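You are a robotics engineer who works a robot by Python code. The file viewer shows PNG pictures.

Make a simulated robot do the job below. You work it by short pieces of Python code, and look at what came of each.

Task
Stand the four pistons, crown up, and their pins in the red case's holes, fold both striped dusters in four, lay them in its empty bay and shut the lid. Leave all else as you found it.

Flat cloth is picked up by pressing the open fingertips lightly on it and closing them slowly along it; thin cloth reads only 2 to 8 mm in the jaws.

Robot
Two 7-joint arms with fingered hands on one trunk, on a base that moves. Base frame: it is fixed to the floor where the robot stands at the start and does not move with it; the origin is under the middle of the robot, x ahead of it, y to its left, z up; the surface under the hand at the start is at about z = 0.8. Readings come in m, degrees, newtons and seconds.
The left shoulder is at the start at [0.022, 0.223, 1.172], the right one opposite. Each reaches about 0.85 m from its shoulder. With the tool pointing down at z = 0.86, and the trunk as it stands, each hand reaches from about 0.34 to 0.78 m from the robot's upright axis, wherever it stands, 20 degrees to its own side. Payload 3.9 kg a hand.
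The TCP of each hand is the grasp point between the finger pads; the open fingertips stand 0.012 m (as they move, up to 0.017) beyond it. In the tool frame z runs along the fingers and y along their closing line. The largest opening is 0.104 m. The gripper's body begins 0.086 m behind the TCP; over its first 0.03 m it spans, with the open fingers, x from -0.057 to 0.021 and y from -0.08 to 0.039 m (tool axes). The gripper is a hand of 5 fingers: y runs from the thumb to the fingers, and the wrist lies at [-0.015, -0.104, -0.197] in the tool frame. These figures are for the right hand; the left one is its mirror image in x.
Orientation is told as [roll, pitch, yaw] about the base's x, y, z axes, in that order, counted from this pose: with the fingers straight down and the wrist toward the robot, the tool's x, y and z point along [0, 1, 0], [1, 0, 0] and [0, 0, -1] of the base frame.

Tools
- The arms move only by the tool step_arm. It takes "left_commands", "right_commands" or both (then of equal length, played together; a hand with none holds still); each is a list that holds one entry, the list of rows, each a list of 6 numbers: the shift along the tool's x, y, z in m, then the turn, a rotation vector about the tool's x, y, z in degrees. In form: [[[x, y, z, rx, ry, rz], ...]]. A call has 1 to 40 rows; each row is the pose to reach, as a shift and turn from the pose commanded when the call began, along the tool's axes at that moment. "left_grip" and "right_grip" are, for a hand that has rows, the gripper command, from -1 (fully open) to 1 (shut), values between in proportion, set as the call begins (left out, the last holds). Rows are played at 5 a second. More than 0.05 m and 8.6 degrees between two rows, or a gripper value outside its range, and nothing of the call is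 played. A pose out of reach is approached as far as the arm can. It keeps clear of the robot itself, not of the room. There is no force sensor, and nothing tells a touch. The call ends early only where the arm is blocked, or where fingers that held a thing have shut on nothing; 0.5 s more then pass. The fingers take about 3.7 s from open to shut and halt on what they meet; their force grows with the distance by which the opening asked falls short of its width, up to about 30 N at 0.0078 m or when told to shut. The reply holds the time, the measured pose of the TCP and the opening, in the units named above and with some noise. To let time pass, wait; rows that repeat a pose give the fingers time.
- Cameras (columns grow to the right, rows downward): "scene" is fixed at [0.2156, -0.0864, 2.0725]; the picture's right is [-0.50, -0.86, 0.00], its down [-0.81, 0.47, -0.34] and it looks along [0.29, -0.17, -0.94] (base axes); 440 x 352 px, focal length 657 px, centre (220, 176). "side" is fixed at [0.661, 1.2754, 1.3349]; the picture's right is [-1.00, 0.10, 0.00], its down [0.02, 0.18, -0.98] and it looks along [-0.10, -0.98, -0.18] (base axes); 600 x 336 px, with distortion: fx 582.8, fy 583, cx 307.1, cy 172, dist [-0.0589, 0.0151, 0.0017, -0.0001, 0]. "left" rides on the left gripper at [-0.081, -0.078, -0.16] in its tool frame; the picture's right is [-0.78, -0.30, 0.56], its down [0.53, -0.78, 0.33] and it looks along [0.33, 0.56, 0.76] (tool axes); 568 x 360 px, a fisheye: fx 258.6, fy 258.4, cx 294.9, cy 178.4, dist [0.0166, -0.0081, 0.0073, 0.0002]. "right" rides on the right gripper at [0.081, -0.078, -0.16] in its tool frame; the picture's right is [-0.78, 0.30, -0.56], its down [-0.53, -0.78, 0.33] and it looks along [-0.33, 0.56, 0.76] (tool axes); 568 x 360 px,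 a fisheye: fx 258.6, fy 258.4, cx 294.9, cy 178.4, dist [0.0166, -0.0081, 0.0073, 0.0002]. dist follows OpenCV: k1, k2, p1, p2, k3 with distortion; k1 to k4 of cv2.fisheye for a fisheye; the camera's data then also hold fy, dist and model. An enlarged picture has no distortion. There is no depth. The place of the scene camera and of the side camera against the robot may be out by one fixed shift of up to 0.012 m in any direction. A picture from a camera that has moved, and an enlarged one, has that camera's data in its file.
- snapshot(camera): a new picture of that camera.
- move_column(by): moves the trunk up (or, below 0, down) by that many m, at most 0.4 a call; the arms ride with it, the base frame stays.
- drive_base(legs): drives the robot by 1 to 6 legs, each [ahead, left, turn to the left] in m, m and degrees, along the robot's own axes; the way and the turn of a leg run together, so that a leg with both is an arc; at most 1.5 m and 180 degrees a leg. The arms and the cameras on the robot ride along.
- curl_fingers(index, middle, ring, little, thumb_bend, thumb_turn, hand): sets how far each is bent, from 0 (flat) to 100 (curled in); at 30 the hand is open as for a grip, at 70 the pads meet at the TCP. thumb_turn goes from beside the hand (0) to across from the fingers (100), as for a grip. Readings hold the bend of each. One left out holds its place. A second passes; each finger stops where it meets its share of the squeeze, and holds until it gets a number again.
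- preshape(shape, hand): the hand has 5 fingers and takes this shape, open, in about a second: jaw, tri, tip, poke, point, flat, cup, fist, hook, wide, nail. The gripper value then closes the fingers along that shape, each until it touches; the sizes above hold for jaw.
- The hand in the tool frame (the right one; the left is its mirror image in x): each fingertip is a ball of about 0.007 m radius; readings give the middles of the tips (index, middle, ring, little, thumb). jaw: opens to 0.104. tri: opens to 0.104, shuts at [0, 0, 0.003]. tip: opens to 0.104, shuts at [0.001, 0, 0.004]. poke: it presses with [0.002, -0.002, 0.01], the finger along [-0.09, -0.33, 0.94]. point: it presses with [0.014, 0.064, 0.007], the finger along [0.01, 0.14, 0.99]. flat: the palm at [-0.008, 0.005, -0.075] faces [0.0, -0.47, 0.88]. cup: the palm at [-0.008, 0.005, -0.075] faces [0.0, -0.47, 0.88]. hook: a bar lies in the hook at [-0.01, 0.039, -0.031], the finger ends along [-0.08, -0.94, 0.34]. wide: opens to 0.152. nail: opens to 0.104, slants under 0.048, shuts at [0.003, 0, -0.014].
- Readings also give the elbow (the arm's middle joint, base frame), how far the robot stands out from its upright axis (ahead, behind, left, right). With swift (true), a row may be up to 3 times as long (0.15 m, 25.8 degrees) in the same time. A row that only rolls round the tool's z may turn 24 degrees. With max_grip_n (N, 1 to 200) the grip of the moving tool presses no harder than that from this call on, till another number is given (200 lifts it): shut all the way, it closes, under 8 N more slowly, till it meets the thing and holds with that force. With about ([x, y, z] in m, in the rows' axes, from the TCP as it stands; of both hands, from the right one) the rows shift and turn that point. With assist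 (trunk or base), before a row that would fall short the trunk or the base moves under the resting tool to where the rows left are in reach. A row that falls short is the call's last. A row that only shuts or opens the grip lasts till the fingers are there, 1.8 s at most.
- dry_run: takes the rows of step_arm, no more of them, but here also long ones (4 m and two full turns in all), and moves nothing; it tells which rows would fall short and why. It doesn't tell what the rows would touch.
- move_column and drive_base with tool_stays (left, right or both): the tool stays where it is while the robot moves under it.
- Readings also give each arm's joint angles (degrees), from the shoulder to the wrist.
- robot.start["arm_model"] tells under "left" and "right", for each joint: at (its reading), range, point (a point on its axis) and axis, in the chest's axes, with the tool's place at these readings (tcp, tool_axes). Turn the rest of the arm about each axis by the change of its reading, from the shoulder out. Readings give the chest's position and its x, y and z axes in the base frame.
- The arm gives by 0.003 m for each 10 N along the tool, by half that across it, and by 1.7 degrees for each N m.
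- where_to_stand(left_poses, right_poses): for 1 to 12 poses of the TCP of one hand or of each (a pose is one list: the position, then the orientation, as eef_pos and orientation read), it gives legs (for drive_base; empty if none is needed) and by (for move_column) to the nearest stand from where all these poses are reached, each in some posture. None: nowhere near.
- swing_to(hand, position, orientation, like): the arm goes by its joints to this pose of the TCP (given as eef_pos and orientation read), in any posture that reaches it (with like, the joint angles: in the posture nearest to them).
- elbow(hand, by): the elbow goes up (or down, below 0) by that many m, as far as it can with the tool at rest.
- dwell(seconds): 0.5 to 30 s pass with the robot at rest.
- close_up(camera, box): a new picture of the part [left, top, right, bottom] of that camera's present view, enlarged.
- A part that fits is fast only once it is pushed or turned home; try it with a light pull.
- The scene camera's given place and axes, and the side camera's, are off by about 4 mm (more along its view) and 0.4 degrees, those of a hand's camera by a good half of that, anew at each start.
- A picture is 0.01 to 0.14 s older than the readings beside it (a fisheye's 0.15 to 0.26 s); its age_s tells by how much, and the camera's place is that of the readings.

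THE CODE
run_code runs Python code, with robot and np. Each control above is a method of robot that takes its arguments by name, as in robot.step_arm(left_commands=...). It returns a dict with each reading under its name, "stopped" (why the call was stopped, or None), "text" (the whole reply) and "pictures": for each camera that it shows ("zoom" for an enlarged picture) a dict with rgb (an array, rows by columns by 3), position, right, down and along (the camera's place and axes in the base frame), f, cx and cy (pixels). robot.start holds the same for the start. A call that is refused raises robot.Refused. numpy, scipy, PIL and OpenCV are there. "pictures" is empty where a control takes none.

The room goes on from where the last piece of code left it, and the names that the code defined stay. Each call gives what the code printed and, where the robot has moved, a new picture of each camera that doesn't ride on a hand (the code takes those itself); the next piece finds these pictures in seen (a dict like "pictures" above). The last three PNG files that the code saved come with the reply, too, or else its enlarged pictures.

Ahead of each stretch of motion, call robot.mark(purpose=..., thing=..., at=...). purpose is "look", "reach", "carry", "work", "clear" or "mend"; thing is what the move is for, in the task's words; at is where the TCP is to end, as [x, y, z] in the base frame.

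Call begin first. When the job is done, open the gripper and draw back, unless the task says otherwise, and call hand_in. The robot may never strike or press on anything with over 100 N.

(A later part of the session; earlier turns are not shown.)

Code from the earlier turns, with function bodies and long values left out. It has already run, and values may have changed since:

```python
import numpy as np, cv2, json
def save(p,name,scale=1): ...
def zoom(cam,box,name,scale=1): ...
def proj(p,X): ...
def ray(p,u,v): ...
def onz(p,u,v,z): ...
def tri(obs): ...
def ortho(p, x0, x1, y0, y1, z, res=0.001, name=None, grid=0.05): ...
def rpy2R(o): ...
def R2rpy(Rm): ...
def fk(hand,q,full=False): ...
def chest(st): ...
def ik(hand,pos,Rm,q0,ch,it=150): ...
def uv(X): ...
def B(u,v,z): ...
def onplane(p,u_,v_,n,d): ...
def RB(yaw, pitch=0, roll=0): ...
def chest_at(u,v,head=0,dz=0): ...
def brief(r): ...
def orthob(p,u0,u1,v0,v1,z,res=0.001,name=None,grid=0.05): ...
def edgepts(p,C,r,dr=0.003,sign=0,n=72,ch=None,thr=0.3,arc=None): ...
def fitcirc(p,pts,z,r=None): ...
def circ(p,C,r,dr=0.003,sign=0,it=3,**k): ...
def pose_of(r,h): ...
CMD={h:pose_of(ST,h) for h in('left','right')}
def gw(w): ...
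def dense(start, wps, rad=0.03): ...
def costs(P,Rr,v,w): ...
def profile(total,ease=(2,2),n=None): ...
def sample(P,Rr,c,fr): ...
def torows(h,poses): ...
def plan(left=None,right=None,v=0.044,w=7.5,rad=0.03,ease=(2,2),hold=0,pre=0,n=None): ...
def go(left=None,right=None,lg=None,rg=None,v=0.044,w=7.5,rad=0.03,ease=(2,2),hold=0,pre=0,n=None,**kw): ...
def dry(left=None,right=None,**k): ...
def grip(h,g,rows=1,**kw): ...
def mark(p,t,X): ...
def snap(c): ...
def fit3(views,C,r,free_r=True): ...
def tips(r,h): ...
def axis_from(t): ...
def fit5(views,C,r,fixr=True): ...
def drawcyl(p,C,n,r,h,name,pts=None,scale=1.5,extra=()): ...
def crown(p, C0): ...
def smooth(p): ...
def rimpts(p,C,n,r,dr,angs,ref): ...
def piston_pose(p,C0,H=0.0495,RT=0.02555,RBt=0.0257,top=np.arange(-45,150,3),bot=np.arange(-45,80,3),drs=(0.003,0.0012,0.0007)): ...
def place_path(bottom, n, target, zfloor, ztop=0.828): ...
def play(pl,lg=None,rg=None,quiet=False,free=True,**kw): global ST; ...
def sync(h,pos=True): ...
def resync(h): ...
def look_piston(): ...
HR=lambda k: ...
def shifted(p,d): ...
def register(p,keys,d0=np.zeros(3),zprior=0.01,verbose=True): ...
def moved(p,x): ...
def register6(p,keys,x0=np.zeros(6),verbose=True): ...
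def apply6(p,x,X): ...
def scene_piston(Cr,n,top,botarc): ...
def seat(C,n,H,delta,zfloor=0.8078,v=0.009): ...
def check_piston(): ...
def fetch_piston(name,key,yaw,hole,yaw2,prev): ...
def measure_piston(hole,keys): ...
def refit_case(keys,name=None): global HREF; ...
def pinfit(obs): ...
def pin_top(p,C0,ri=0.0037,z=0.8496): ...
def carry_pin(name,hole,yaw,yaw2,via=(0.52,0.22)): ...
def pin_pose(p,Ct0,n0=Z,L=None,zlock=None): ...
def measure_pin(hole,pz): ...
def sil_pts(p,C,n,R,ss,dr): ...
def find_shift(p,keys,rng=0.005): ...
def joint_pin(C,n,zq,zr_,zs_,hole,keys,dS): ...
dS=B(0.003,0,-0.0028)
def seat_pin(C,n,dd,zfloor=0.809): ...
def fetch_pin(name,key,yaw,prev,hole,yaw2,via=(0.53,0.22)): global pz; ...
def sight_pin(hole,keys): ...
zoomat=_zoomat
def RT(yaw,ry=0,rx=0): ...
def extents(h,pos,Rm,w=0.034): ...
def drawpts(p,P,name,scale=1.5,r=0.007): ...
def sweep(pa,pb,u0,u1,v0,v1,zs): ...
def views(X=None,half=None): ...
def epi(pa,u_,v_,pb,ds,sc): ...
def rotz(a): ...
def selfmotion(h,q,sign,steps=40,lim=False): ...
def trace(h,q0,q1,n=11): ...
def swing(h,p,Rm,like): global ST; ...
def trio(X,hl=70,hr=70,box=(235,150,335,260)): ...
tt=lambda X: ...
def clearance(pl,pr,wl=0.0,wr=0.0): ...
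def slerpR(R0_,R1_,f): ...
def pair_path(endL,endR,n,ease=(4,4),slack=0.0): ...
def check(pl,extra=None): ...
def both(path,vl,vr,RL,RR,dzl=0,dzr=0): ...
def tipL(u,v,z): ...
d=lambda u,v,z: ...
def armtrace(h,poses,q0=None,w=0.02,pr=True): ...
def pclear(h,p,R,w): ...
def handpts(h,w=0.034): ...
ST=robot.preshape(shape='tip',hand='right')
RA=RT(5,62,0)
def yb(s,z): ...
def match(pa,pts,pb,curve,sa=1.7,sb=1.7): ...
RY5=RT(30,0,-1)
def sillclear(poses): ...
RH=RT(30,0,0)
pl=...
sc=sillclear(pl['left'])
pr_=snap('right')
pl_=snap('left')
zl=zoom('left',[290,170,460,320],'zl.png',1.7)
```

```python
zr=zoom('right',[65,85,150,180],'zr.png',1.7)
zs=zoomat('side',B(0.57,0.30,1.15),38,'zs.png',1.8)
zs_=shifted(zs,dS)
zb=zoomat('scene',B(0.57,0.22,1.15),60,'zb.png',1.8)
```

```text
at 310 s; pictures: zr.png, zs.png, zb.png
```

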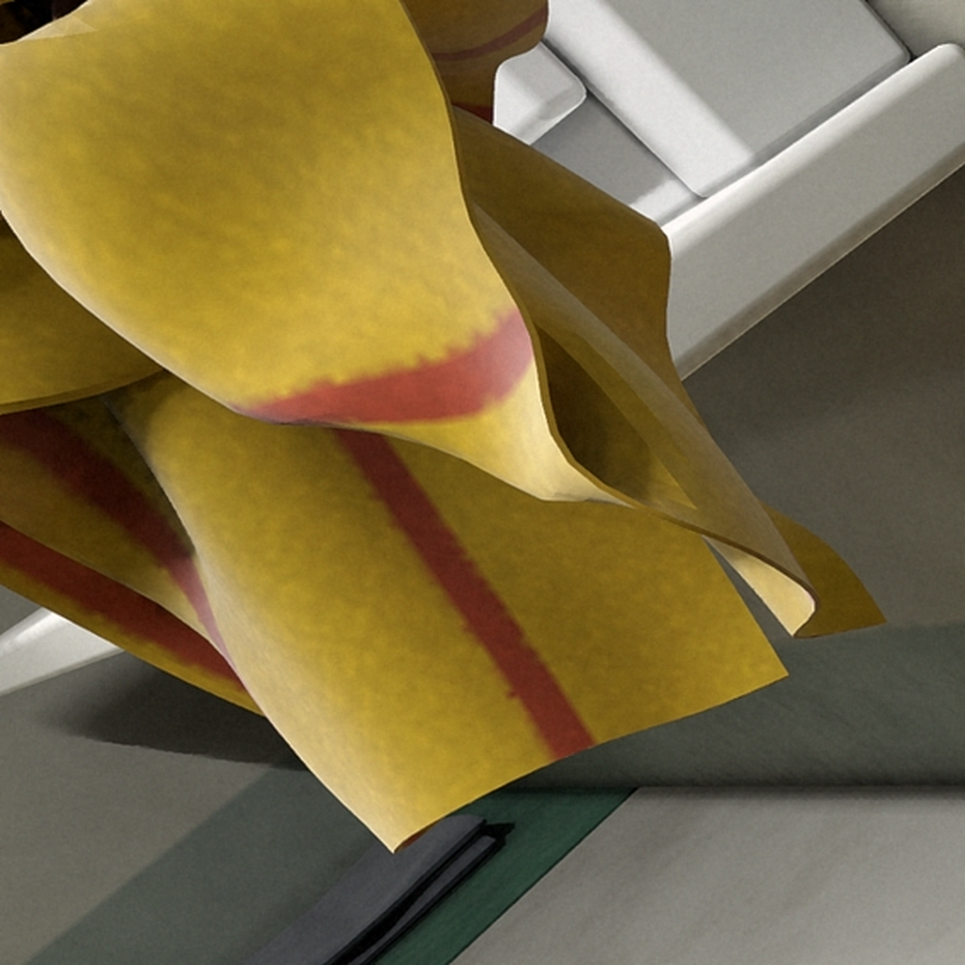

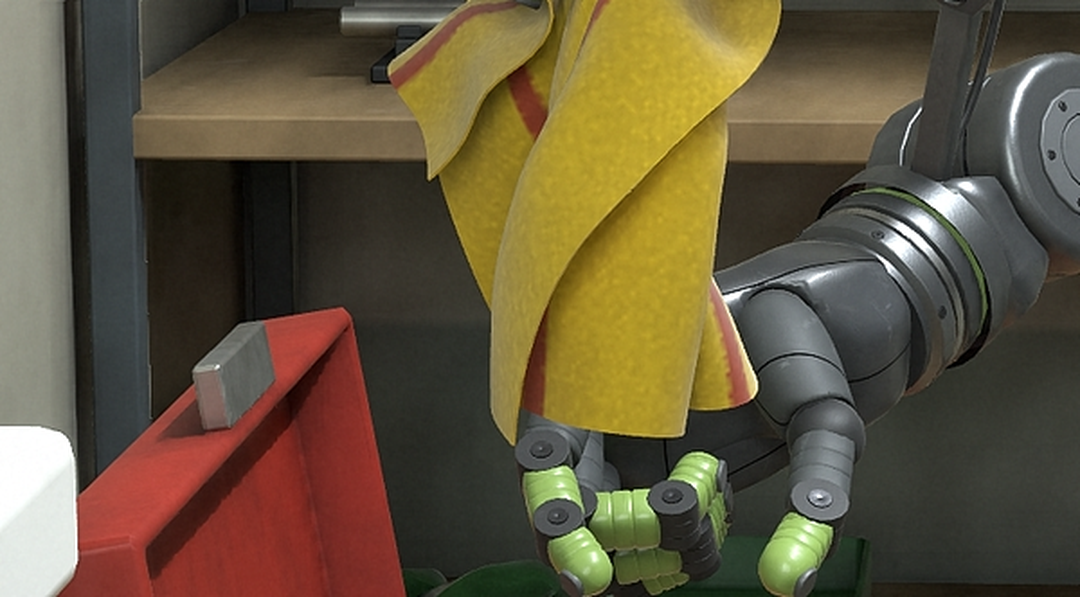

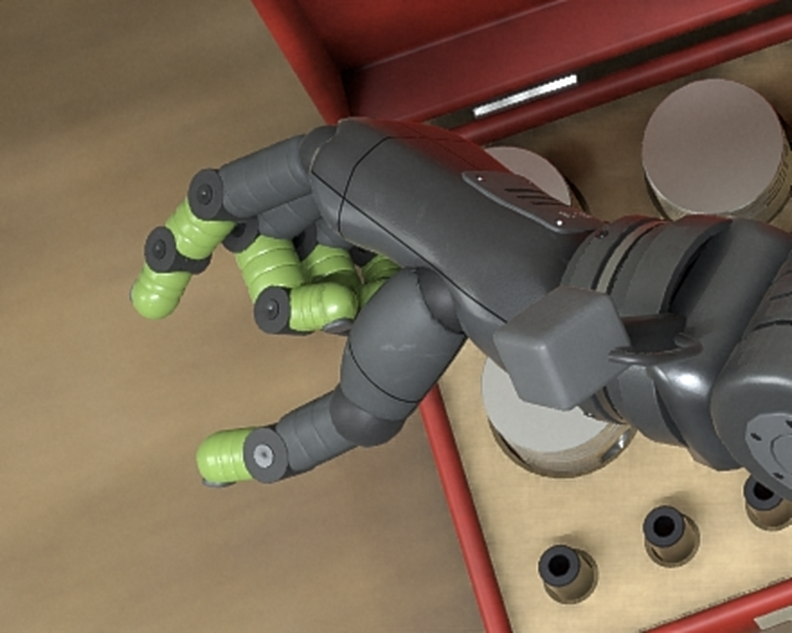

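```python
zr_=shifted(zr,B(0.003,0.002,0)-B(0,0,0))
for nm,(x,y) in [('D',(788,675)),('Dfold',(395,853)),('tipR',(886,623)),('curl',(800,637)),('bend',(560,497)),('s2e',(520,330)),('B?',(668,238))]:
    print(nm); 
    D=ray(zr_,x/1.7,y/1.7)
    for d_ in np.arange(0.24,0.44,0.025):
        X=zr_['position']+d_*D; print('   ',uv(X).round(3),(proj(zs_,X)*1.8).round(0),(proj(zl,X)*1.7).round(0))
```

```text
D
    [0.549 0.248 1.147] [660. 271.] [615. 520.]
    [0.556 0.271 1.142] [625. 308.] [491. 472.]
    [0.562 0.295 1.137] [588. 346.] [386. 431.]
    [0.569 0.318 1.131] [550. 386.] [296. 395.]
    [0.576 0.342 1.126] [511. 427.] [218. 365.]
    [0.582 0.365 1.121] [470. 470.] [149. 338.]
    [0.589 0.389 1.116] [427. 515.] [ 89. 314.]
    [0.596 0.412 1.111] [382. 562.] [ 35. 293.]
Dfold
    [0.509 0.258 1.159] [821. 230.] [548. 752.]
    [0.511 0.282 1.155] [806. 262.] [414. 702.]
    [0.514 0.307 1.151] [791. 296.] [299. 661.]
    [0.516 0.331 1.147] [774. 330.] [200. 625.]
    [0.519 0.356 1.143] [757. 367.] [115. 594.]
    [0.521 0.38  1.14 ] [739. 405.] [ 40. 566.]
    [0.524 0.405 1.136] [721. 445.] [-27. 542.]
    [0.526 0.43  1.132] [701. 487.] [-86. 520.]
tipR
    [0.561 0.243 1.144] [613. 278.] [640. 457.]
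    [0.569 0.266 1.139] [572. 316.] [519. 409.]
    [0.577 0.289 1.133] [529. 354.] [416. 368.]
    [0.585 0.312 1.128] [485. 395.] [327. 332.]
    [0.593 0.335 1.123] [440. 437.] [250. 302.]
    [0.601 0.358 1.117] [392. 480.] [183. 275.]
    [0.609 0.381 1.112] [342. 526.] [124. 251.]
    [0.617 0.405 1.106] [290. 573.] [ 71. 230.]
curl
    [0.553 0.247 1.149] [642. 261.] [617. 495.]
    [0.561 0.27  1.144] [604. 296.] [493. 446.]
    [0.568 0.294 1.139] [566. 333.] [387. 404.]
    [0.575 0.317 1.134] [525. 371.] [297. 369.]
    [0.582 0.34  1.13 ] [483. 411.] [218. 338.]
    [0.589 0.364 1.125] [439. 453.] [150. 310.]
    [0.597 0.387 1.12 ] [393. 496.] [ 89. 286.]
    [0.604 0.411 1.115] [346. 541.] [ 35. 265.]
bend
    [0.55  0.252 1.176] [653. 157.] [562. 503.]
    [0.557 0.276 1.174] [617. 179.] [424. 449.]
    [0.564 0.3   1.172] [579. 202.] [308. 404.]
    [0.571 0.324 1.17 ] [540. 227.] [208. 364.]
    [0.577 0.348 1.168] [499. 252.] [120. 330.]
    [0.584 0.371 1.165] [456. 279.] [ 44. 300.]
    [0.591 0.395 1.163] [411. 307.] [-24. 274.]
    [0.598 0.419 1.161] [364. 336.] [-84. 250.]
s2e
    [0.561 0.249 1.191] [608.  95.] [561. 427.]
    [0.57  0.273 1.19 ] [566. 109.] [417. 370.]
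    [0.578 0.296 1.19 ] [522. 125.] [294. 321.]
    [0.586 0.32  1.189] [476. 140.] [188. 279.]
    [0.594 0.344 1.189] [428. 157.] [ 96. 242.]
    [0.602 0.367 1.188] [379. 174.] [ 16. 210.]
    [0.61  0.391 1.187] [327. 192.] [-56. 181.]
    [0.618 0.415 1.187] [272. 211.] [-119.  156.]
B?
    [0.579 0.242 1.19 ] [538.  94.] [604. 321.]
    [0.589 0.265 1.19 ] [488. 108.] [462. 263.]
    [0.599 0.288 1.189] [436. 123.] [342. 213.]
    [0.609 0.311 1.188] [381. 139.] [238. 171.]
    [0.619 0.334 1.188] [324. 155.] [148. 133.]
    [0.629 0.357 1.187] [265. 172.] [ 68. 101.]
    [0.638 0.38  1.186] [203. 189.] [-2. 72.]
    [0.648 0.403 1.186] [139. 208.] [-64.  46.]
at 310 s; pictures: none, as the robot has not moved
```

```python
zr0=zr; sync('right')
mark('reach','yellow duster: first corner',B(0.56,0.25,1.15))
go(right=[(B(0.575,0.16,1.09),RA)],v=0.03,ease=(1,2))
zr=zoomat('right',B(0.56,0.25,1.155),55,'zr.png',1.7)
pr_=snap('right'); save(pr_,'r.png',2)
```

```text
right 4 rows -> [0.5749 0.1599 1.0894] err mm [-0.1 -0.1 -0.6] deg [-0.1  0.  -0.1] w 0.041 q [102, 64, -102, 116, 100, -18, 63]
at 311 s; pictures: scene, side, zr.png, r.png
```

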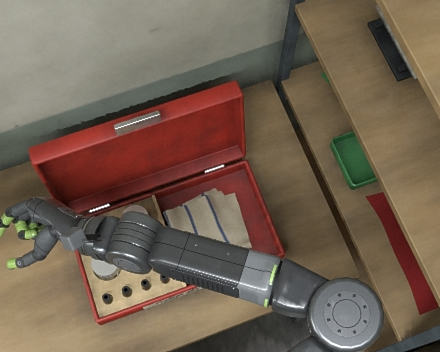

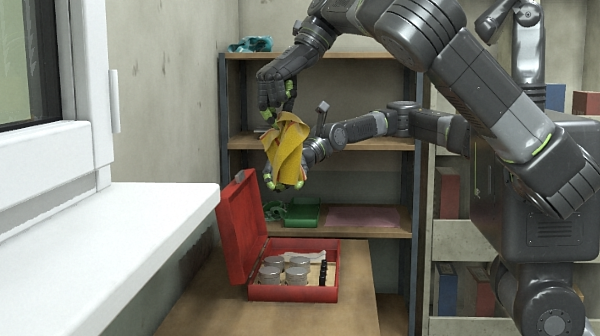

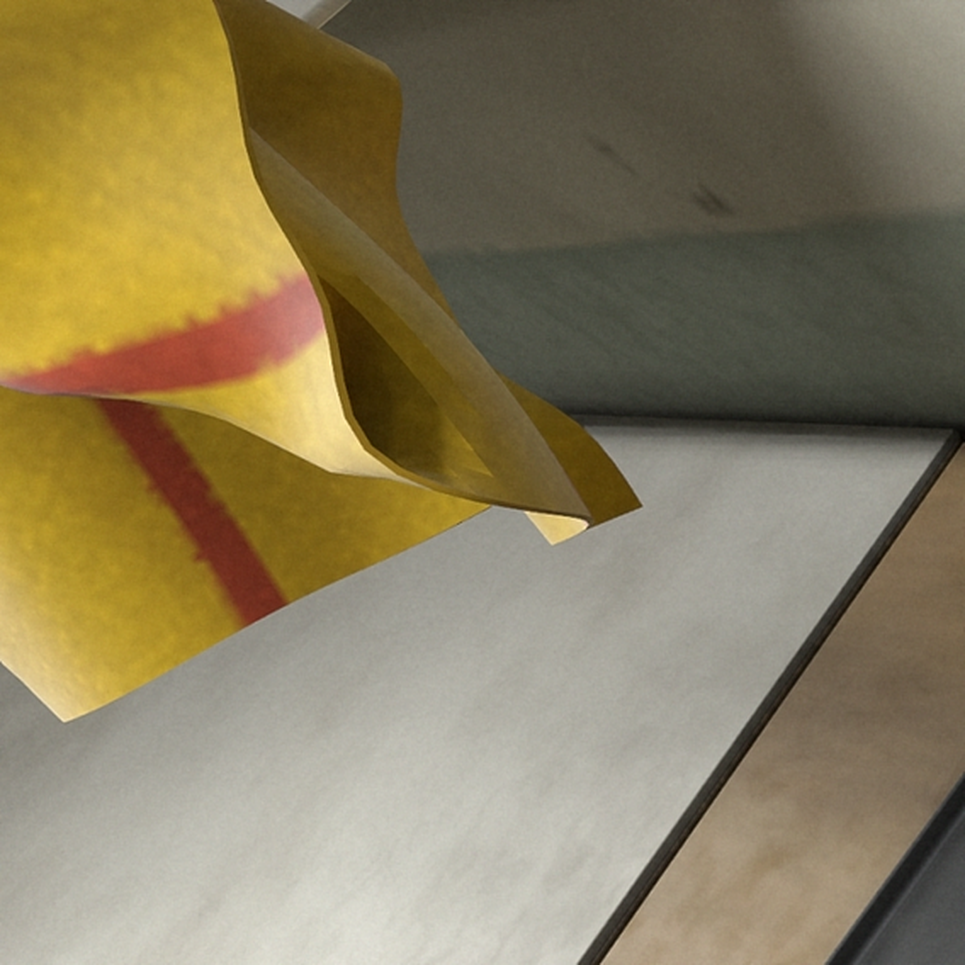

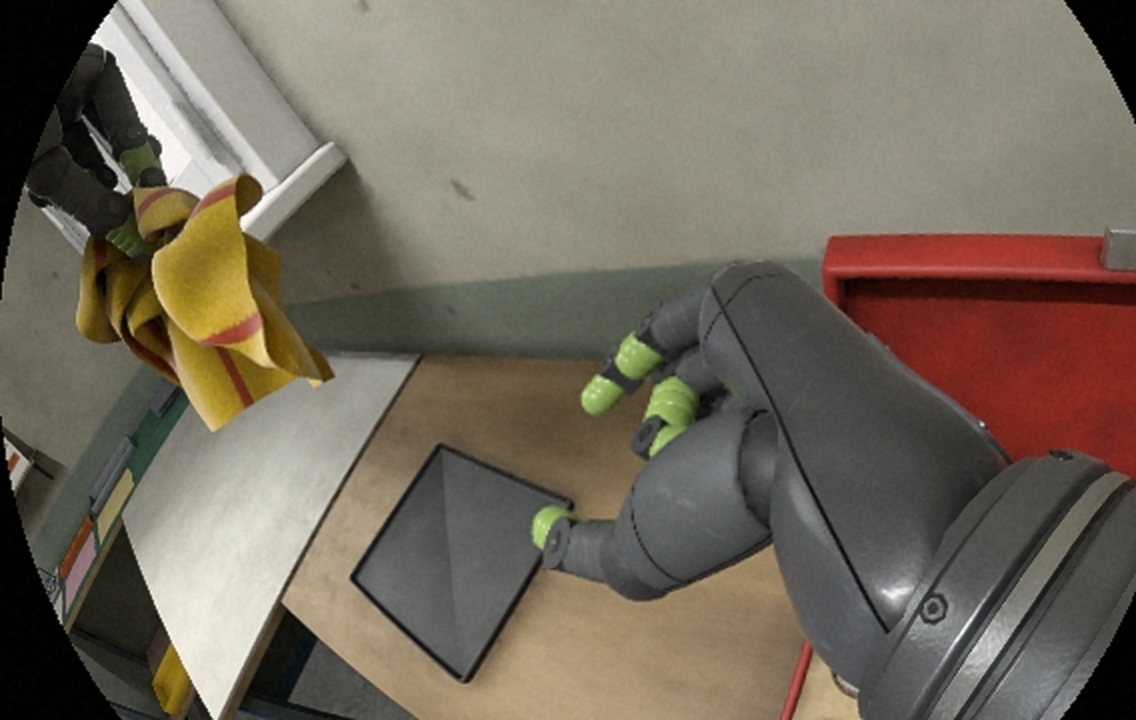

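```python
for nm,a,b in [('tipR',(886,623),(642,506)),('curl tip',(797,637),(553,545)),('curl fold',(817,603),(590,523)),('bend',(545,497),(332,472)),('s2e top',(517,307),(305,272)),('s2e bot',(533,360),(325,330)),('Dfold',(395,853),(65,722)),('s bottom',(575,753),(268,614)),('B?',(668,238),(400,85)),('cross',(765,505),(497,372))]:
    X,r=tri([(zr0,a[0]/1.7,a[1]/1.7),(zr,b[0]/1.7,b[1]/1.7)]); print(nm,uv(X).round(4),np.round(r,4),(proj(zs_,X)*1.8).round(0),(proj(zl,X)*1.7).round(0))
```

```text
tipR [0.5666 0.2646 1.1386] [0.0005 0.0005] [582. 316.] [527. 421.]
curl tip [0.5553 0.2608 1.1461] [0.0002 0.0002] [629. 283.] [540. 477.]
curl fold [0.5566 0.2473 1.1501] [0.0004 0.0004] [629. 258.] [612. 477.]
bend [0.5433 0.2386 1.1778] [0.0004 0.0004] [685. 143.] [648. 556.]
s2e top [0.5567 0.2356 1.1929] [0.0003 0.0003] [632.  80.] [653. 465.]
s2e bot [0.553  0.2344 1.1884] [0.0004 0.0004] [647.  98.] [667. 493.]
Dfold [0.5173 0.3687 1.141 ] [0.0003 0.0003] [759. 388.] [ 74. 590.]
s bottom [0.5411 0.3393 1.1395] [0.0003 0.0003] [662. 369.] [193. 504.]
B? [0.5964 0.2863 1.1888] [0.0003 0.0003] [447. 122.] [350. 226.]
cross [0.5748 0.2843 1.1568] [0.0001 0.0001] [540. 255.] [407. 364.]
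at 311 s; pictures: none, as the robot has not moved
```

```python
zl=zoom('left',[290,170,460,320],'zl.png',1.7)
for nm,a,b,c in [('s2e top',(517,307),(305,272),(708,496)),('s2e bot',(533,360),(325,330),(724,518)),('bend',(545,497),(332,472),(757,574))]:
    X,r=tri([(zr0,a[0]/1.7,a[1]/1.7),(zr,b[0]/1.7,b[1]/1.7),(zl,c[0]/1.7,c[1]/1.7)]); print(nm,uv(X).round(4),np.round(r,4))
zr1=zoomat('right',B(0.56,0.25,1.155),55,'zr.png',1.7)
```

```text
s2e top [0.554  0.2281 1.1938] [0.0007 0.0012 0.0007]
s2e bot [0.5507 0.2267 1.1895] [0.0009 0.001  0.0002]
bend [0.541  0.2242 1.1805] [0.0025 0.0015 0.0023]
at 311 s; pictures: zl.png, zr.png
```

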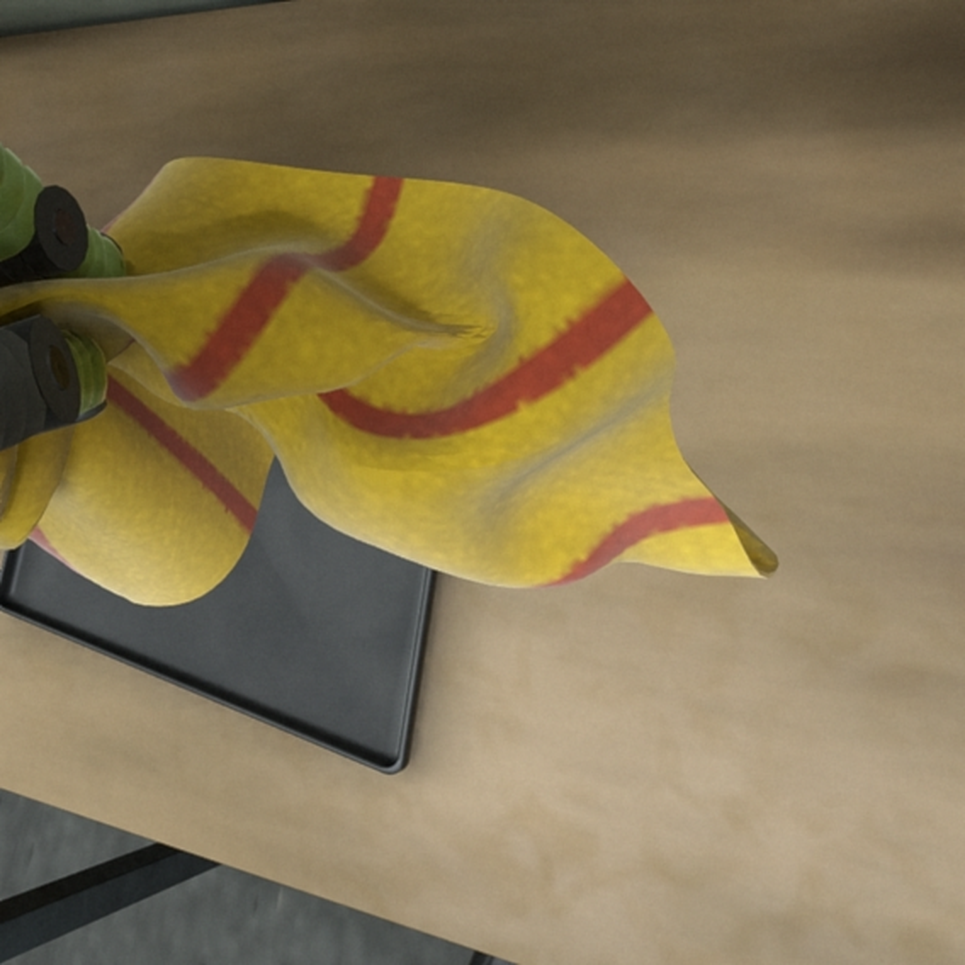

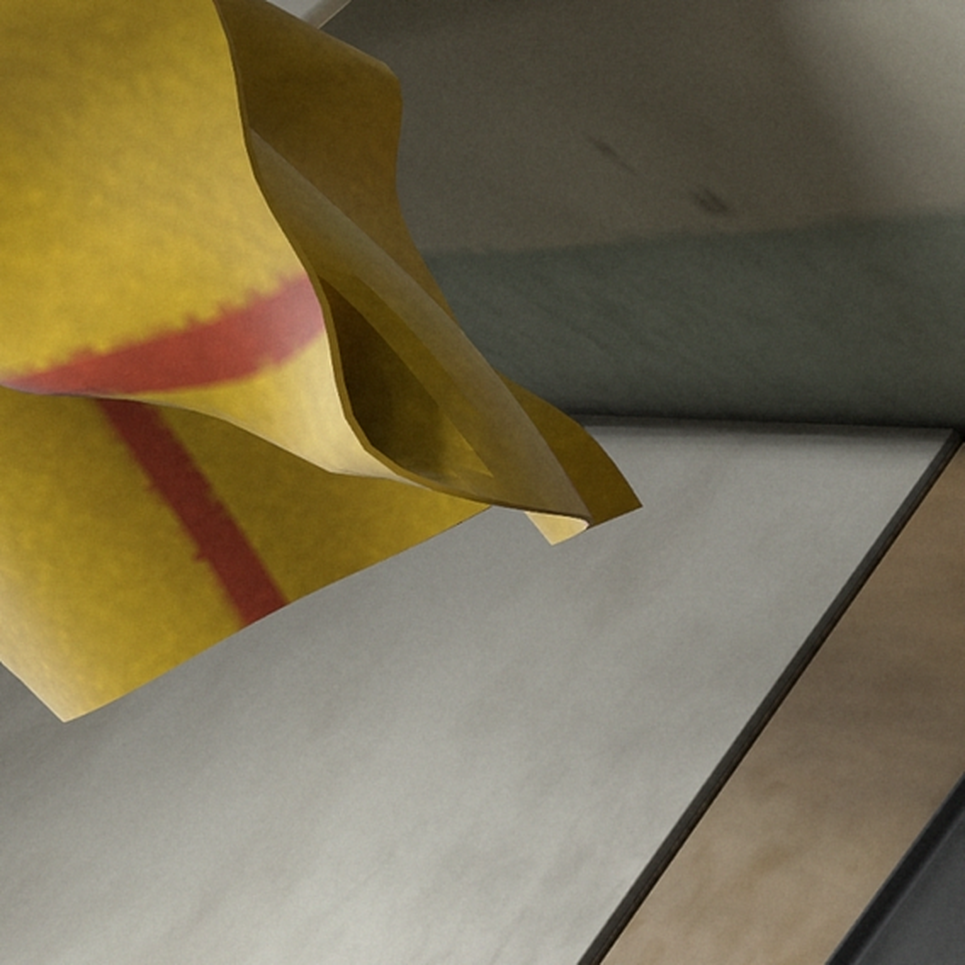

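```python
zr2_=zoomat('right',B(0.555,0.245,1.165),30)
from PIL import Image
im=(np.clip((zr2_['rgb']/255.)**0.55,0,1)*255).astype(np.uint8); Image.fromarray(im).resize((1100,1100),Image.LANCZOS).save('zr.png')
```

```text
at 311 s; pictures: zr.png
```

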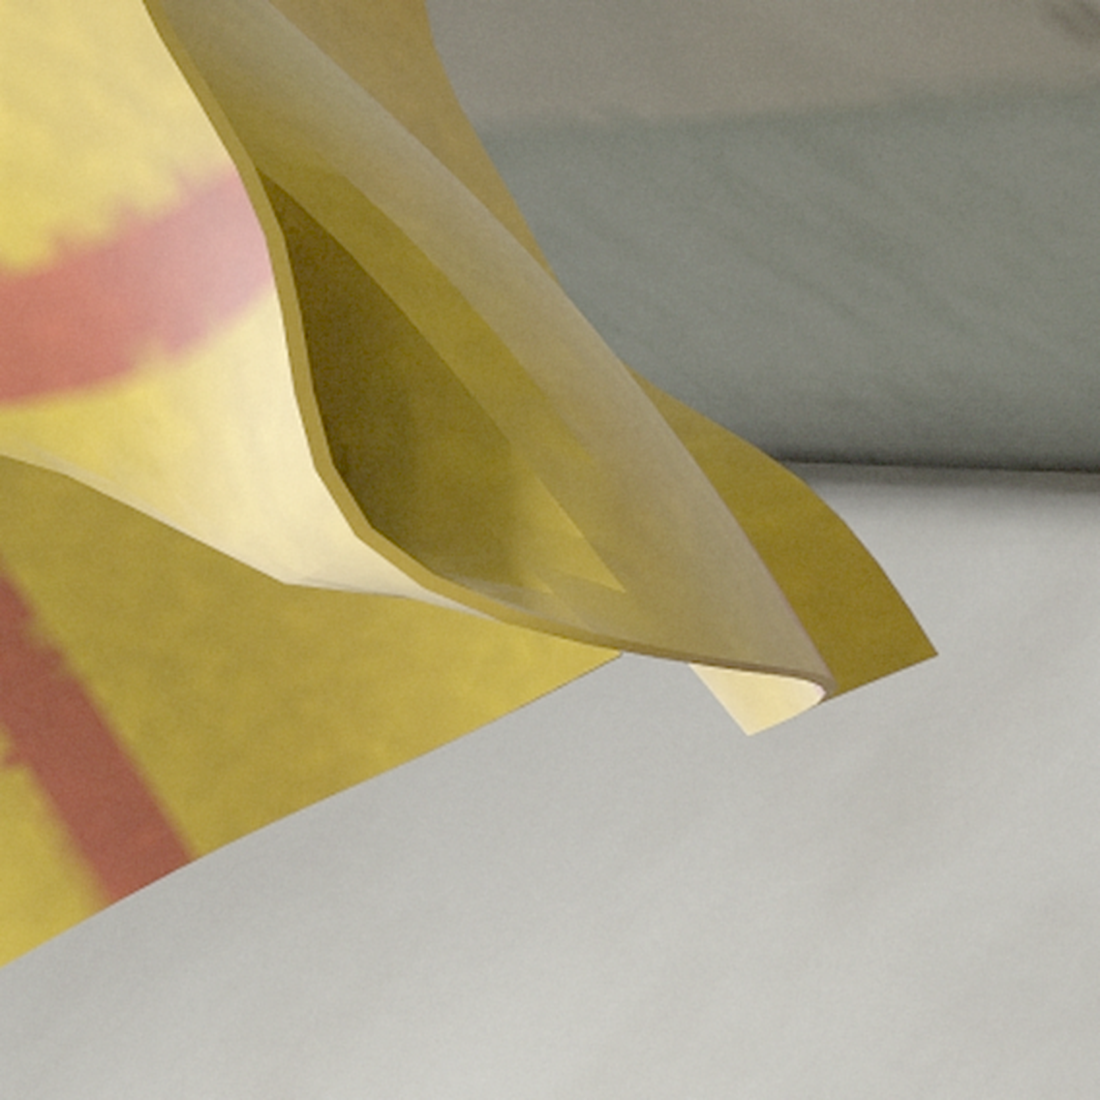

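```python
sc=1100/568
X,r=tri([(zr0,788/1.7,675/1.7),(zr2_,626/sc,654/sc)]); print('D',uv(X).round(4),np.round(r,4))
X,r=tri([(zr0,575/1.7,753/1.7),(zr2_,150/sc,882/sc)]); print('s',uv(X).round(4),np.round(r,4))
# the stripe of this panel is also seen from the left camera
match(zr0,[(570,745),(490,620),(420,520),(360,440)],zl,[(110,385),(150,428),(200,478),(252,525)],1.7,1.7)
for ry in (85,100):
  for yaw in (30,40):
    Rq=RT(yaw,ry,0); P=B(0.552,0.318,1.15); print(yaw,ry,'clear',round(clearance(CMD['left'],(P,Rq),0,0.02),3))
    armtrace('right',[(P-Rq[:,2]*0.08,Rq),(P,Rq)],w=0.02)
```

```text
D [0.5702 0.3291 1.1283] [0.0005 0.0005]
s [0.5408 0.3383 1.1397] [0.0002 0.0002]
(570, 745) [0.5384 0.3218 1.144 ] 0.0003 252 525
(490, 620) [0.5478 0.3274 1.1625] 0.0 197 475
(420, 520) [0.5542 0.3296 1.1774] 0.0 159 437
(360, 440) [0.5585 0.33   1.1891] 0.0 133 409
30 85 clear 0.062
[0.592 0.249 1.157] e 0.0 q [77, 42, -69, 89, 150, -41, 18] elb [ 0.37 -0.17  1.11] hand [ 0.551 -0.024  1.105] [0.669 0.268 1.274]
[0.552 0.318 1.15 ] e 0.0 q [79, 38, -75, 99, 145, -27, 24] elb [ 0.39 -0.15  1.11] hand [0.511 0.045 1.098] [0.629 0.337 1.267]
40 85 clear 0.061
[0.603 0.257 1.157] e 0.0 q [79, 33, -69, 74, 154, -57, 12] elb [ 0.4  -0.13  1.11] hand [ 0.582 -0.011  1.105] [0.701 0.278 1.274]
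[0.552 0.318 1.15 ] e 0.0 q [78, 33, -72, 88, 151, -42, 16] elb [ 0.4  -0.13  1.11] hand [0.531 0.05  1.098] [0.649 0.339 1.267]
30 100 clear 0.068
[0.591 0.25  1.136] e 0.0 q [63, 38, -60, 88, 158, -40, 11] elb [ 0.36 -0.16  1.05] hand [ 0.547 -0.018  1.037] [0.668 0.268 1.209]
[0.552 0.318 1.15 ] e 0.0 q [65, 35, -65, 98, 155, -26, 15] elb [ 0.38 -0.14  1.05] hand [0.508 0.05  1.051] [0.628 0.337 1.223]
40 100 clear 0.069
[0.603 0.258 1.136] e 0.0 q [68, 31, -63, 74, 161, -56, 9] elb [ 0.39 -0.12  1.06] hand [ 0.581 -0.006  1.037] [0.696 0.278 1.209]
[0.552 0.318 1.15 ] e 0.0 q [68, 31, -65, 88, 159, -41, 12] elb [ 0.39 -0.12  1.06] hand [0.531 0.055 1.051] [0.645 0.339 1.223]
at 311 s; pictures: none, as the robot has not moved
```

```python
RH2=RT(-20,0,0); RD=RT(25,92,0)
Pd=B(0.563,0.328,1.148)
pl=plan(left=[(B(0.57,0.32,1.24),RH2)],right=[(Pd-RD[:,2]*0.095,RD)],v=0.03,w=5.5,ease=(3,5))
print(len(pl['left'])); check(pl)
play(pl,rg=gw(0.026))
```

```text
14
min clearance 0.099
every row is in reach
left 14 rows -> [0.5706 0.3209 1.2393] err mm [ 0.6  0.9 -0.7] deg [ 0.   0.1 -0.1] w 0.0 q [128, 31, -89, 95, -84, 81, -133]
right 14 rows -> [0.6031 0.2424 1.1448] err mm [-0.   0.5  0.1] deg [0.1 0.1 0.2] w 0.0244 q [64, 40, -55, 91, 141, -38, 23]
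at 315 s; pictures: scene, side
```

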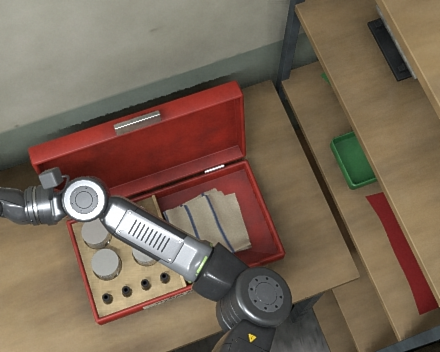

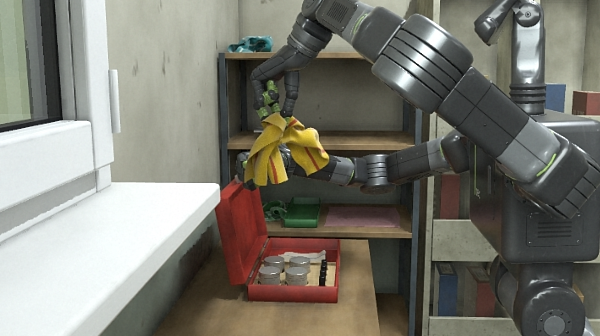

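```python
zr=zoomat('right',B(0.567,0.32,1.15),55,'zr.png',1.7)
zs=zoomat('side',B(0.57,0.31,1.16),40,'zs.png',1.8); zs_=shifted(zs,dS)
zl=zoomat('left',B(0.567,0.32,1.14),70,'zl.png',1.5)
```

```text
at 316 s; pictures: zr.png, zs.png, zl.png
```

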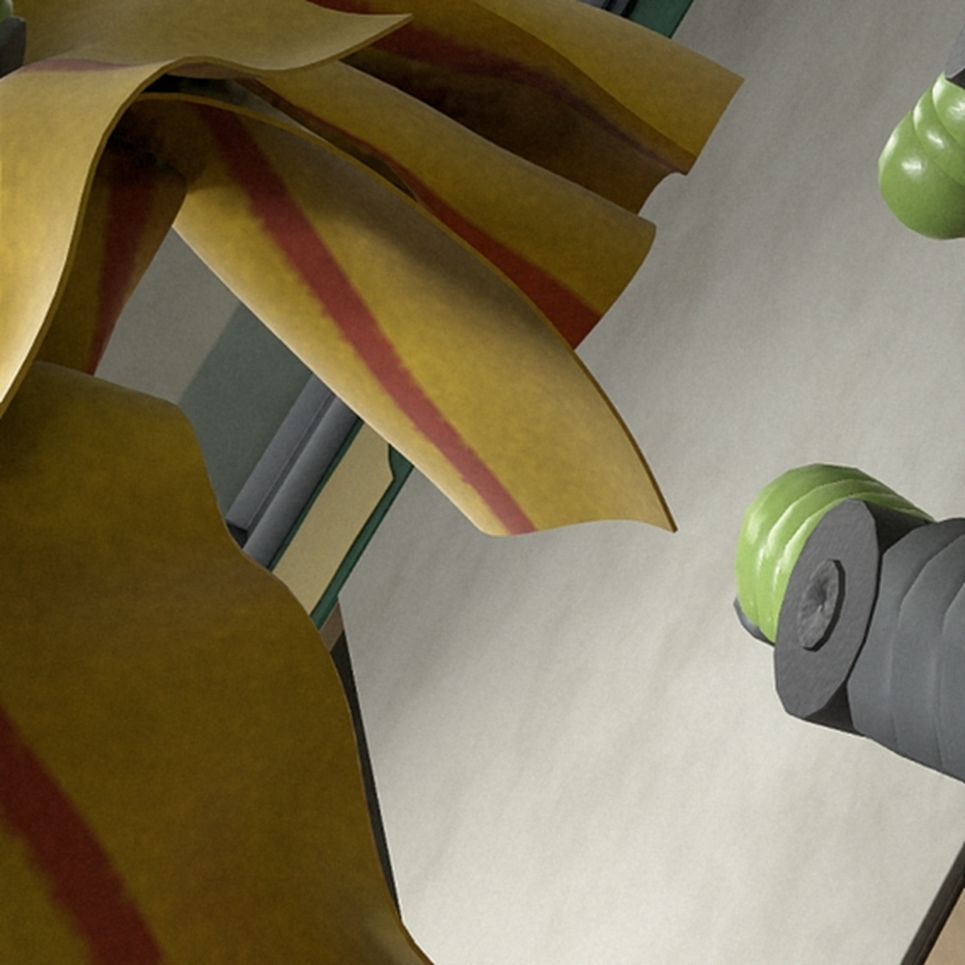

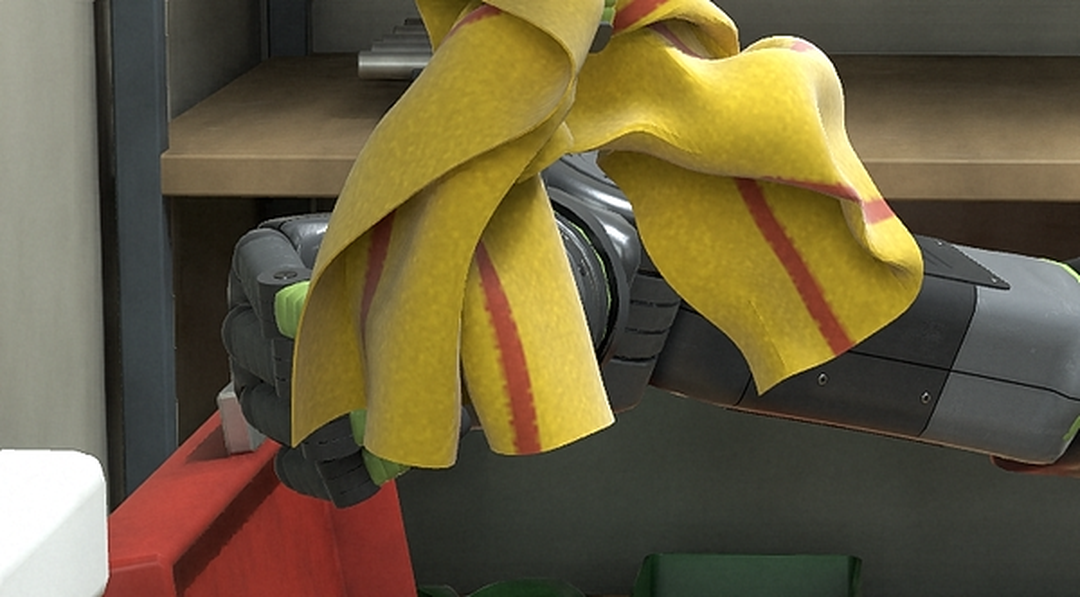

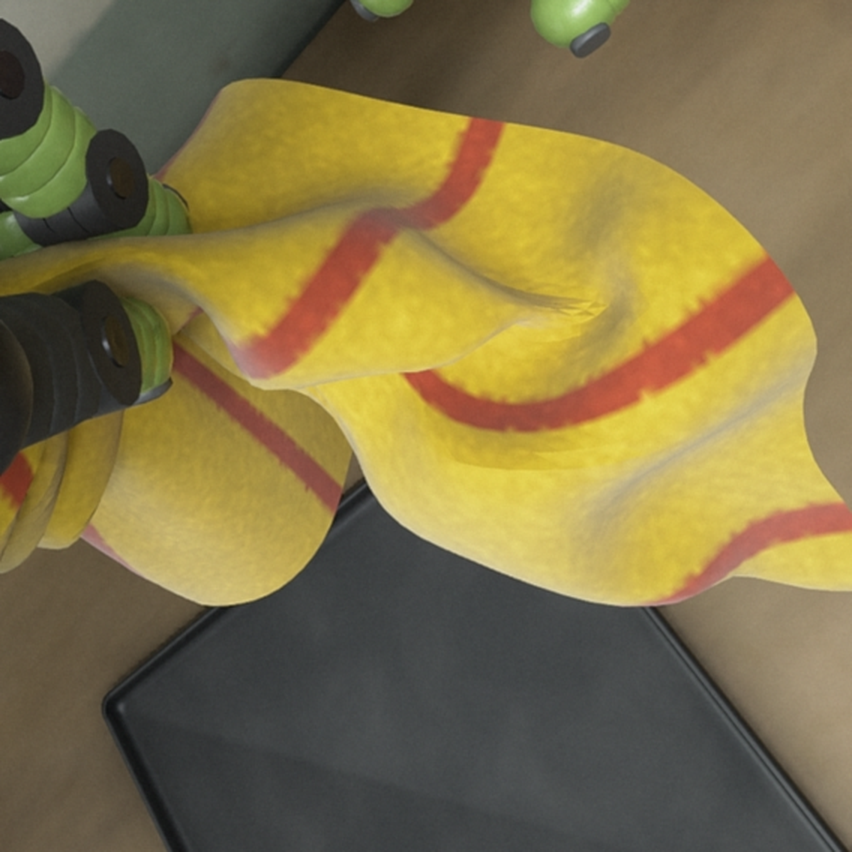

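```python
def ontool(p,poseOld,poseNew):
    Q=poseNew[1]@poseOld[1].T; q=dict(p)
    q['position']=poseNew[0]+Q@(np.asarray(p['position'])-poseOld[0])
    for k in('right','down','along'): q[k]=Q@np.asarray(p[k])
    return q
old=(B(0.5705,0.3203,1.2398),RH); new=pose_of(ST,'left'); new=(new[0],RH2)
z0=ontool(zr0,old,new)
for nm,a,b in [('D',(788,675),(677,531)),('s',(575,753),(520,533))]:
    X,r=tri([(z0,a[0]/1.7,a[1]/1.7),(zr,b[0]/1.7,b[1]/1.7)]); print(nm,uv(X).round(4),np.round(r,4),(proj(zs_,X)*1.8).round(0))
    if nm=='D': XD=X
    else: XS=X
print('e2 edge'); match(z0,[(750,612),(715,555)],zr,[(677,531),(640,440),(575,350),(500,268),(415,200)])
p,R=pose_of(ST,'right'); print('D in tool',R.T@(XD-p),'s',R.T@(XS-p))
```

```text
D [0.5655 0.3212 1.1282] [0.0025 0.0025] [571. 427.]
s [0.5516 0.3469 1.1395] [0.0026 0.0026] [618. 401.]
e2 edge
(750, 612) [0.5751 0.3216 1.14  ] 0.0 623 416
(715, 555) [0.5791 0.3193 1.1493] 0.0001 583 361
D in tool [-0.01978847 -0.00043722  0.08663727] s [-0.00952798 -0.00211513  0.11619972]
at 316 s; pictures: none, as the robot has not moved
```

```python
p,R=CMD['right']
tg=p+R@np.array([-0.004,0.005,0.092])
print(clearance(CMD['left'],(tg,R),0,0.026))
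mark('reach','yellow duster: first corner',tg)
go(right=[(tg,R)],v=0.022,ease=(1,3))
zr=zoomat('right',tg,50,'zr.png',1.7)
zs=zoomat('side',B(0.57,0.31,1.16),35,'zs.png',1.8)
```

```text
0.07550277480589165
right 7 rows -> [0.5686 0.3287 1.1441] err mm [-0.1  1.1  0.2] deg [0.1 0.1 0.2] w 0.0244 q [67, 34, -64, 99, 132, -23, 32]
at 318 s; pictures: scene, side, zr.png, zs.png
```

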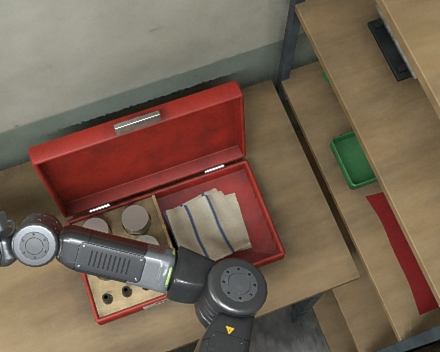

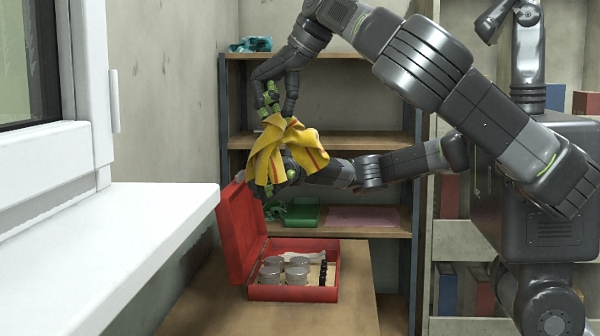

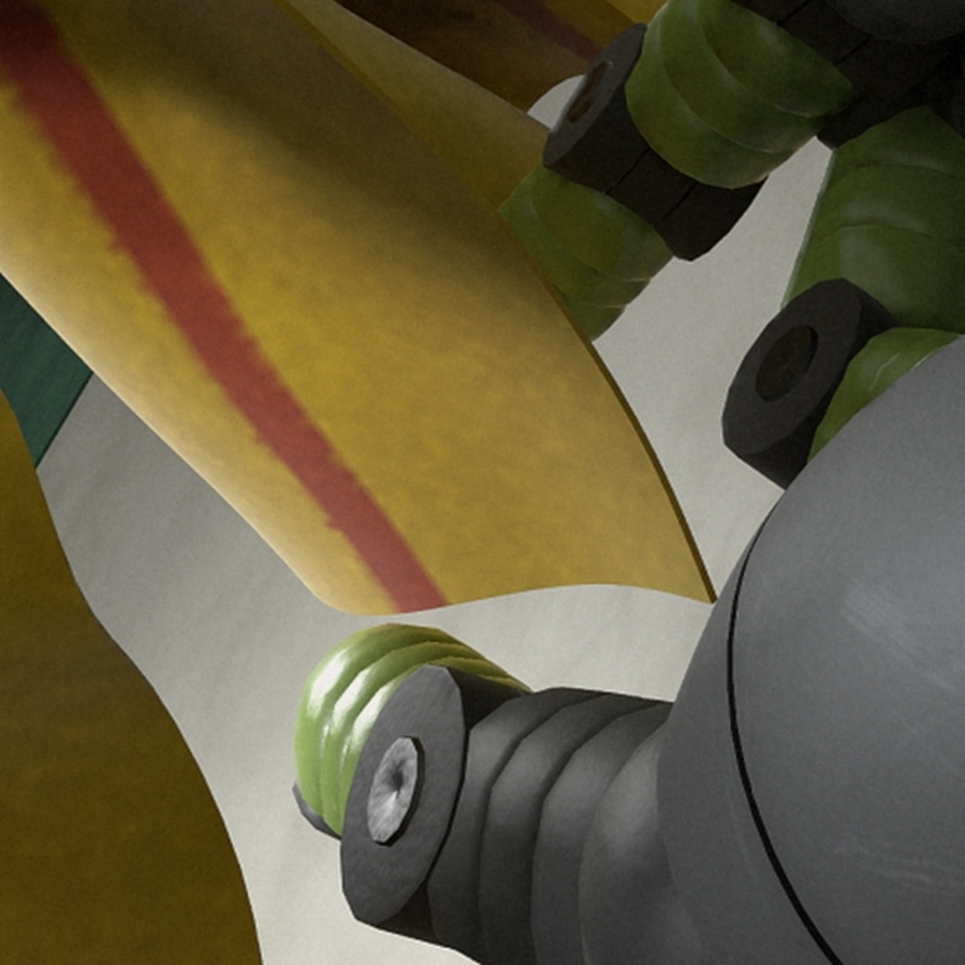

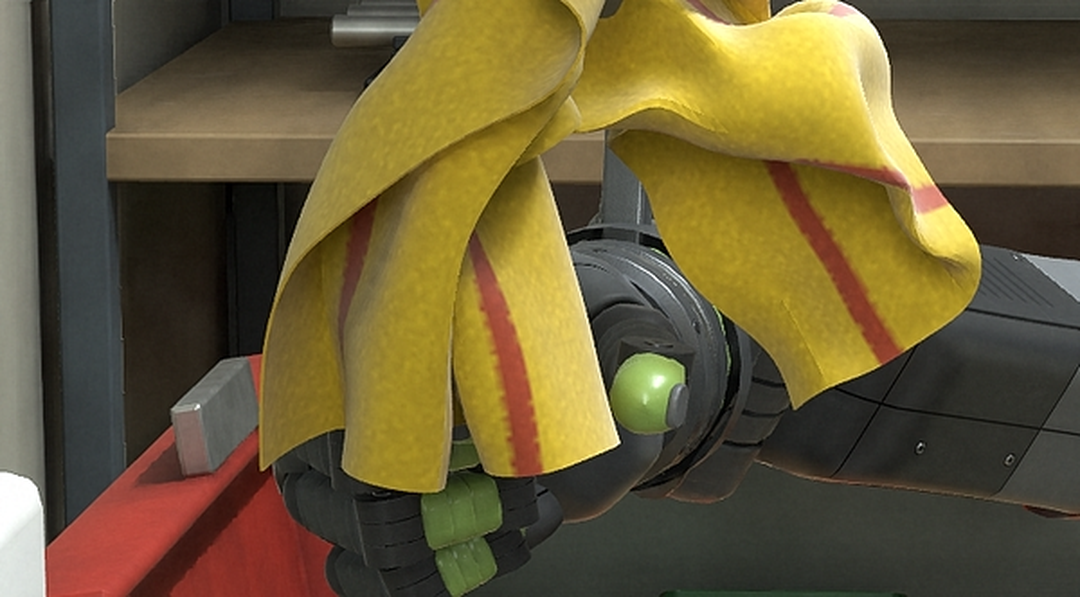

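```python
p,R=pose_of(ST,'right')
for nm,a,b in [('D',(788,675),(714,602)),('s',(575,753),(422,609))]:
    X,r=tri([(z0,a[0]/1.7,a[1]/1.7),(zr,b[0]/1.7,b[1]/1.7)]); print(nm,(R.T@(X-p)).round(4),np.round(r,4))
for y in(-0.005,0,0.005,0.01): print(y,(proj(zr,p+R@np.array([0,y,0.004]))*1.7).round(0))
```

```text
D [-0.0167 -0.004  -0.0068] [0.0034 0.0034]
s [-0.0067 -0.005   0.0231] [0.0035 0.0035]
-0.005 [441. 521.]
0 [460. 467.]
0.005 [478. 414.]
0.01 [496. 363.]
at 318 s; pictures: none, as the robot has not moved
```

```python
play({'right':[CMD['right']]*5},rg=1,max_grip_n=15,free=False)
T=np.array(ST['right_fingertips']); print(T[[0,4]],np.linalg.norm(T[0]-T[4]))
zr=zoomat('right',tg,50,'zr.png',1.5)
```

```text
right 5 rows -> [0.5687 0.3284 1.1442] err mm [-0.1  0.8  0.3] deg [0.1 0.1 0.2] w 0.0 q [67, 34, -64, 99, 132, -23, 32]
[[ 0.0022  0.0034  0.0046]
 [-0.0011 -0.0076  0.0035]] 0.011536897329871666
at 322 s; pictures: scene, side, zr.png
```

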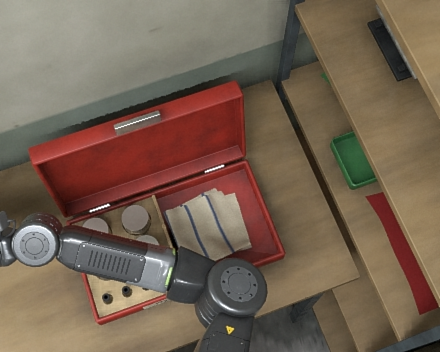

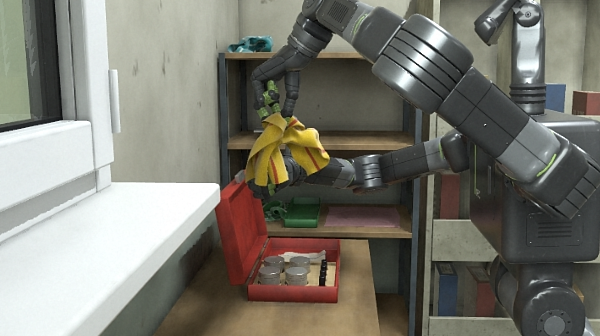

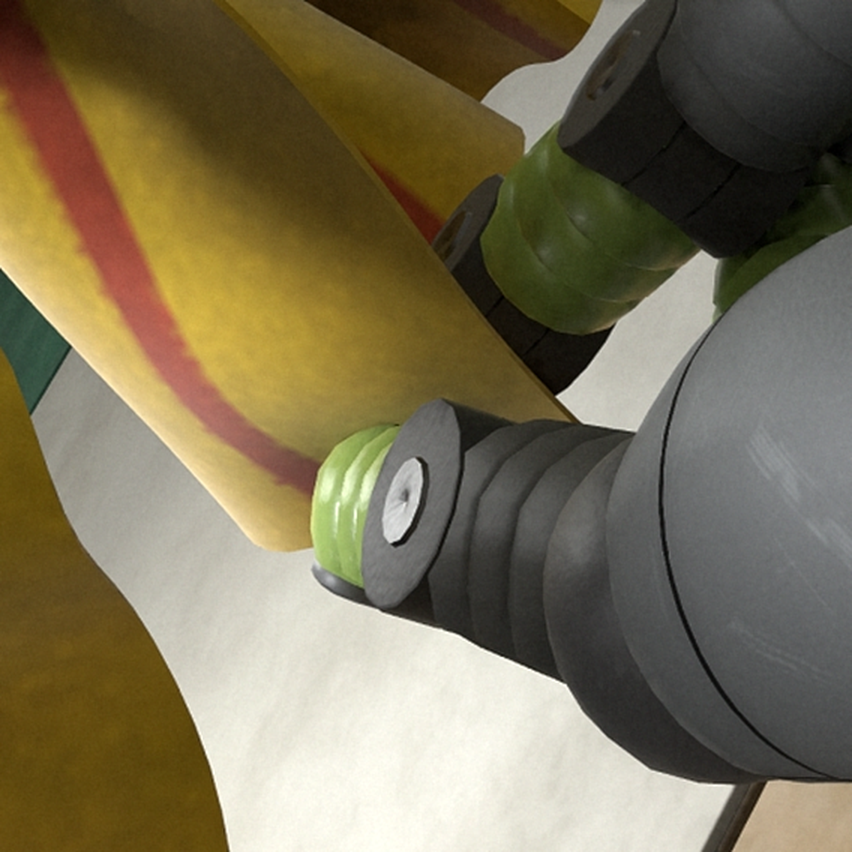

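```python
RRh=RT(10,10,0); RLa=RT(-5,-62,0)
pl1=plan(left=[(B(0.568,0.355,1.215),RT(-18,-12,0))],right=[(B(0.575,0.285,1.16),RT(22,80,0),0.02),(B(0.565,0.255,1.205),RT(15,45,0))],v=0.02,w=7,ease=(2,1))
print(len(pl1['left'])); check(pl1)
print([round(float(np.linalg.norm(a[0]-b[0])),3) for a,b in zip(pl1['left'],pl1['right'])],[round(clearance(a,b),3) for a,b in zip(pl1['left'],pl1['right'])])
armtrace('left',[pl1['left'][-1],(B(0.555,0.43,1.17),RT(-10,-35,0)),(B(0.54,0.41,1.03),RLa)],w=0.04)
armtrace('right',[pl1['right'][-1],(B(0.55,0.22,1.22),RRh)],w=0.0)
```

```text
9
min clearance 0.053
every row is in reach
[0.094, 0.087, 0.083, 0.082, 0.082, 0.084, 0.089, 0.096, 0.101] [0.071, 0.064, 0.059, 0.055, 0.053, 0.054, 0.058, 0.065, 0.069]
[0.568 0.355 1.215] e 0.0002 q [123, 42, -87, 101, -81, 74, -131] elb [0.34 0.69 1.3 ] hand [0.436 0.314 1.202] [0.623 0.49  1.455]
[0.555 0.43  1.17 ] e 0.0 q [112, 65, -85, 110, -75, 59, -130] elb [0.27 0.77 1.22] hand [0.424 0.409 1.155] [0.611 0.621 1.374]
[0.54 0.41 1.03] e 0.0 q [83, 75, -91, 119, -63, 17, -145] elb [0.22 0.79 1.15] hand [0.402 0.393 0.999] [0.595 0.649 1.201]
[0.565 0.255 1.205] e 0.0001 q [119, 43, -94, 105, 106, -43, 66] elb [ 0.35 -0.17  1.28] hand [0.453 0.033 1.191] [0.625 0.268 1.401]
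[0.55 0.22 1.22] e 0.0 q [136, 32, -100, 103, 100, -70, 67] elb [ 0.34 -0.12  1.37] hand [0.406 0.104 1.209] [0.598 0.279 1.461]
at 325 s; pictures: scene, side
```

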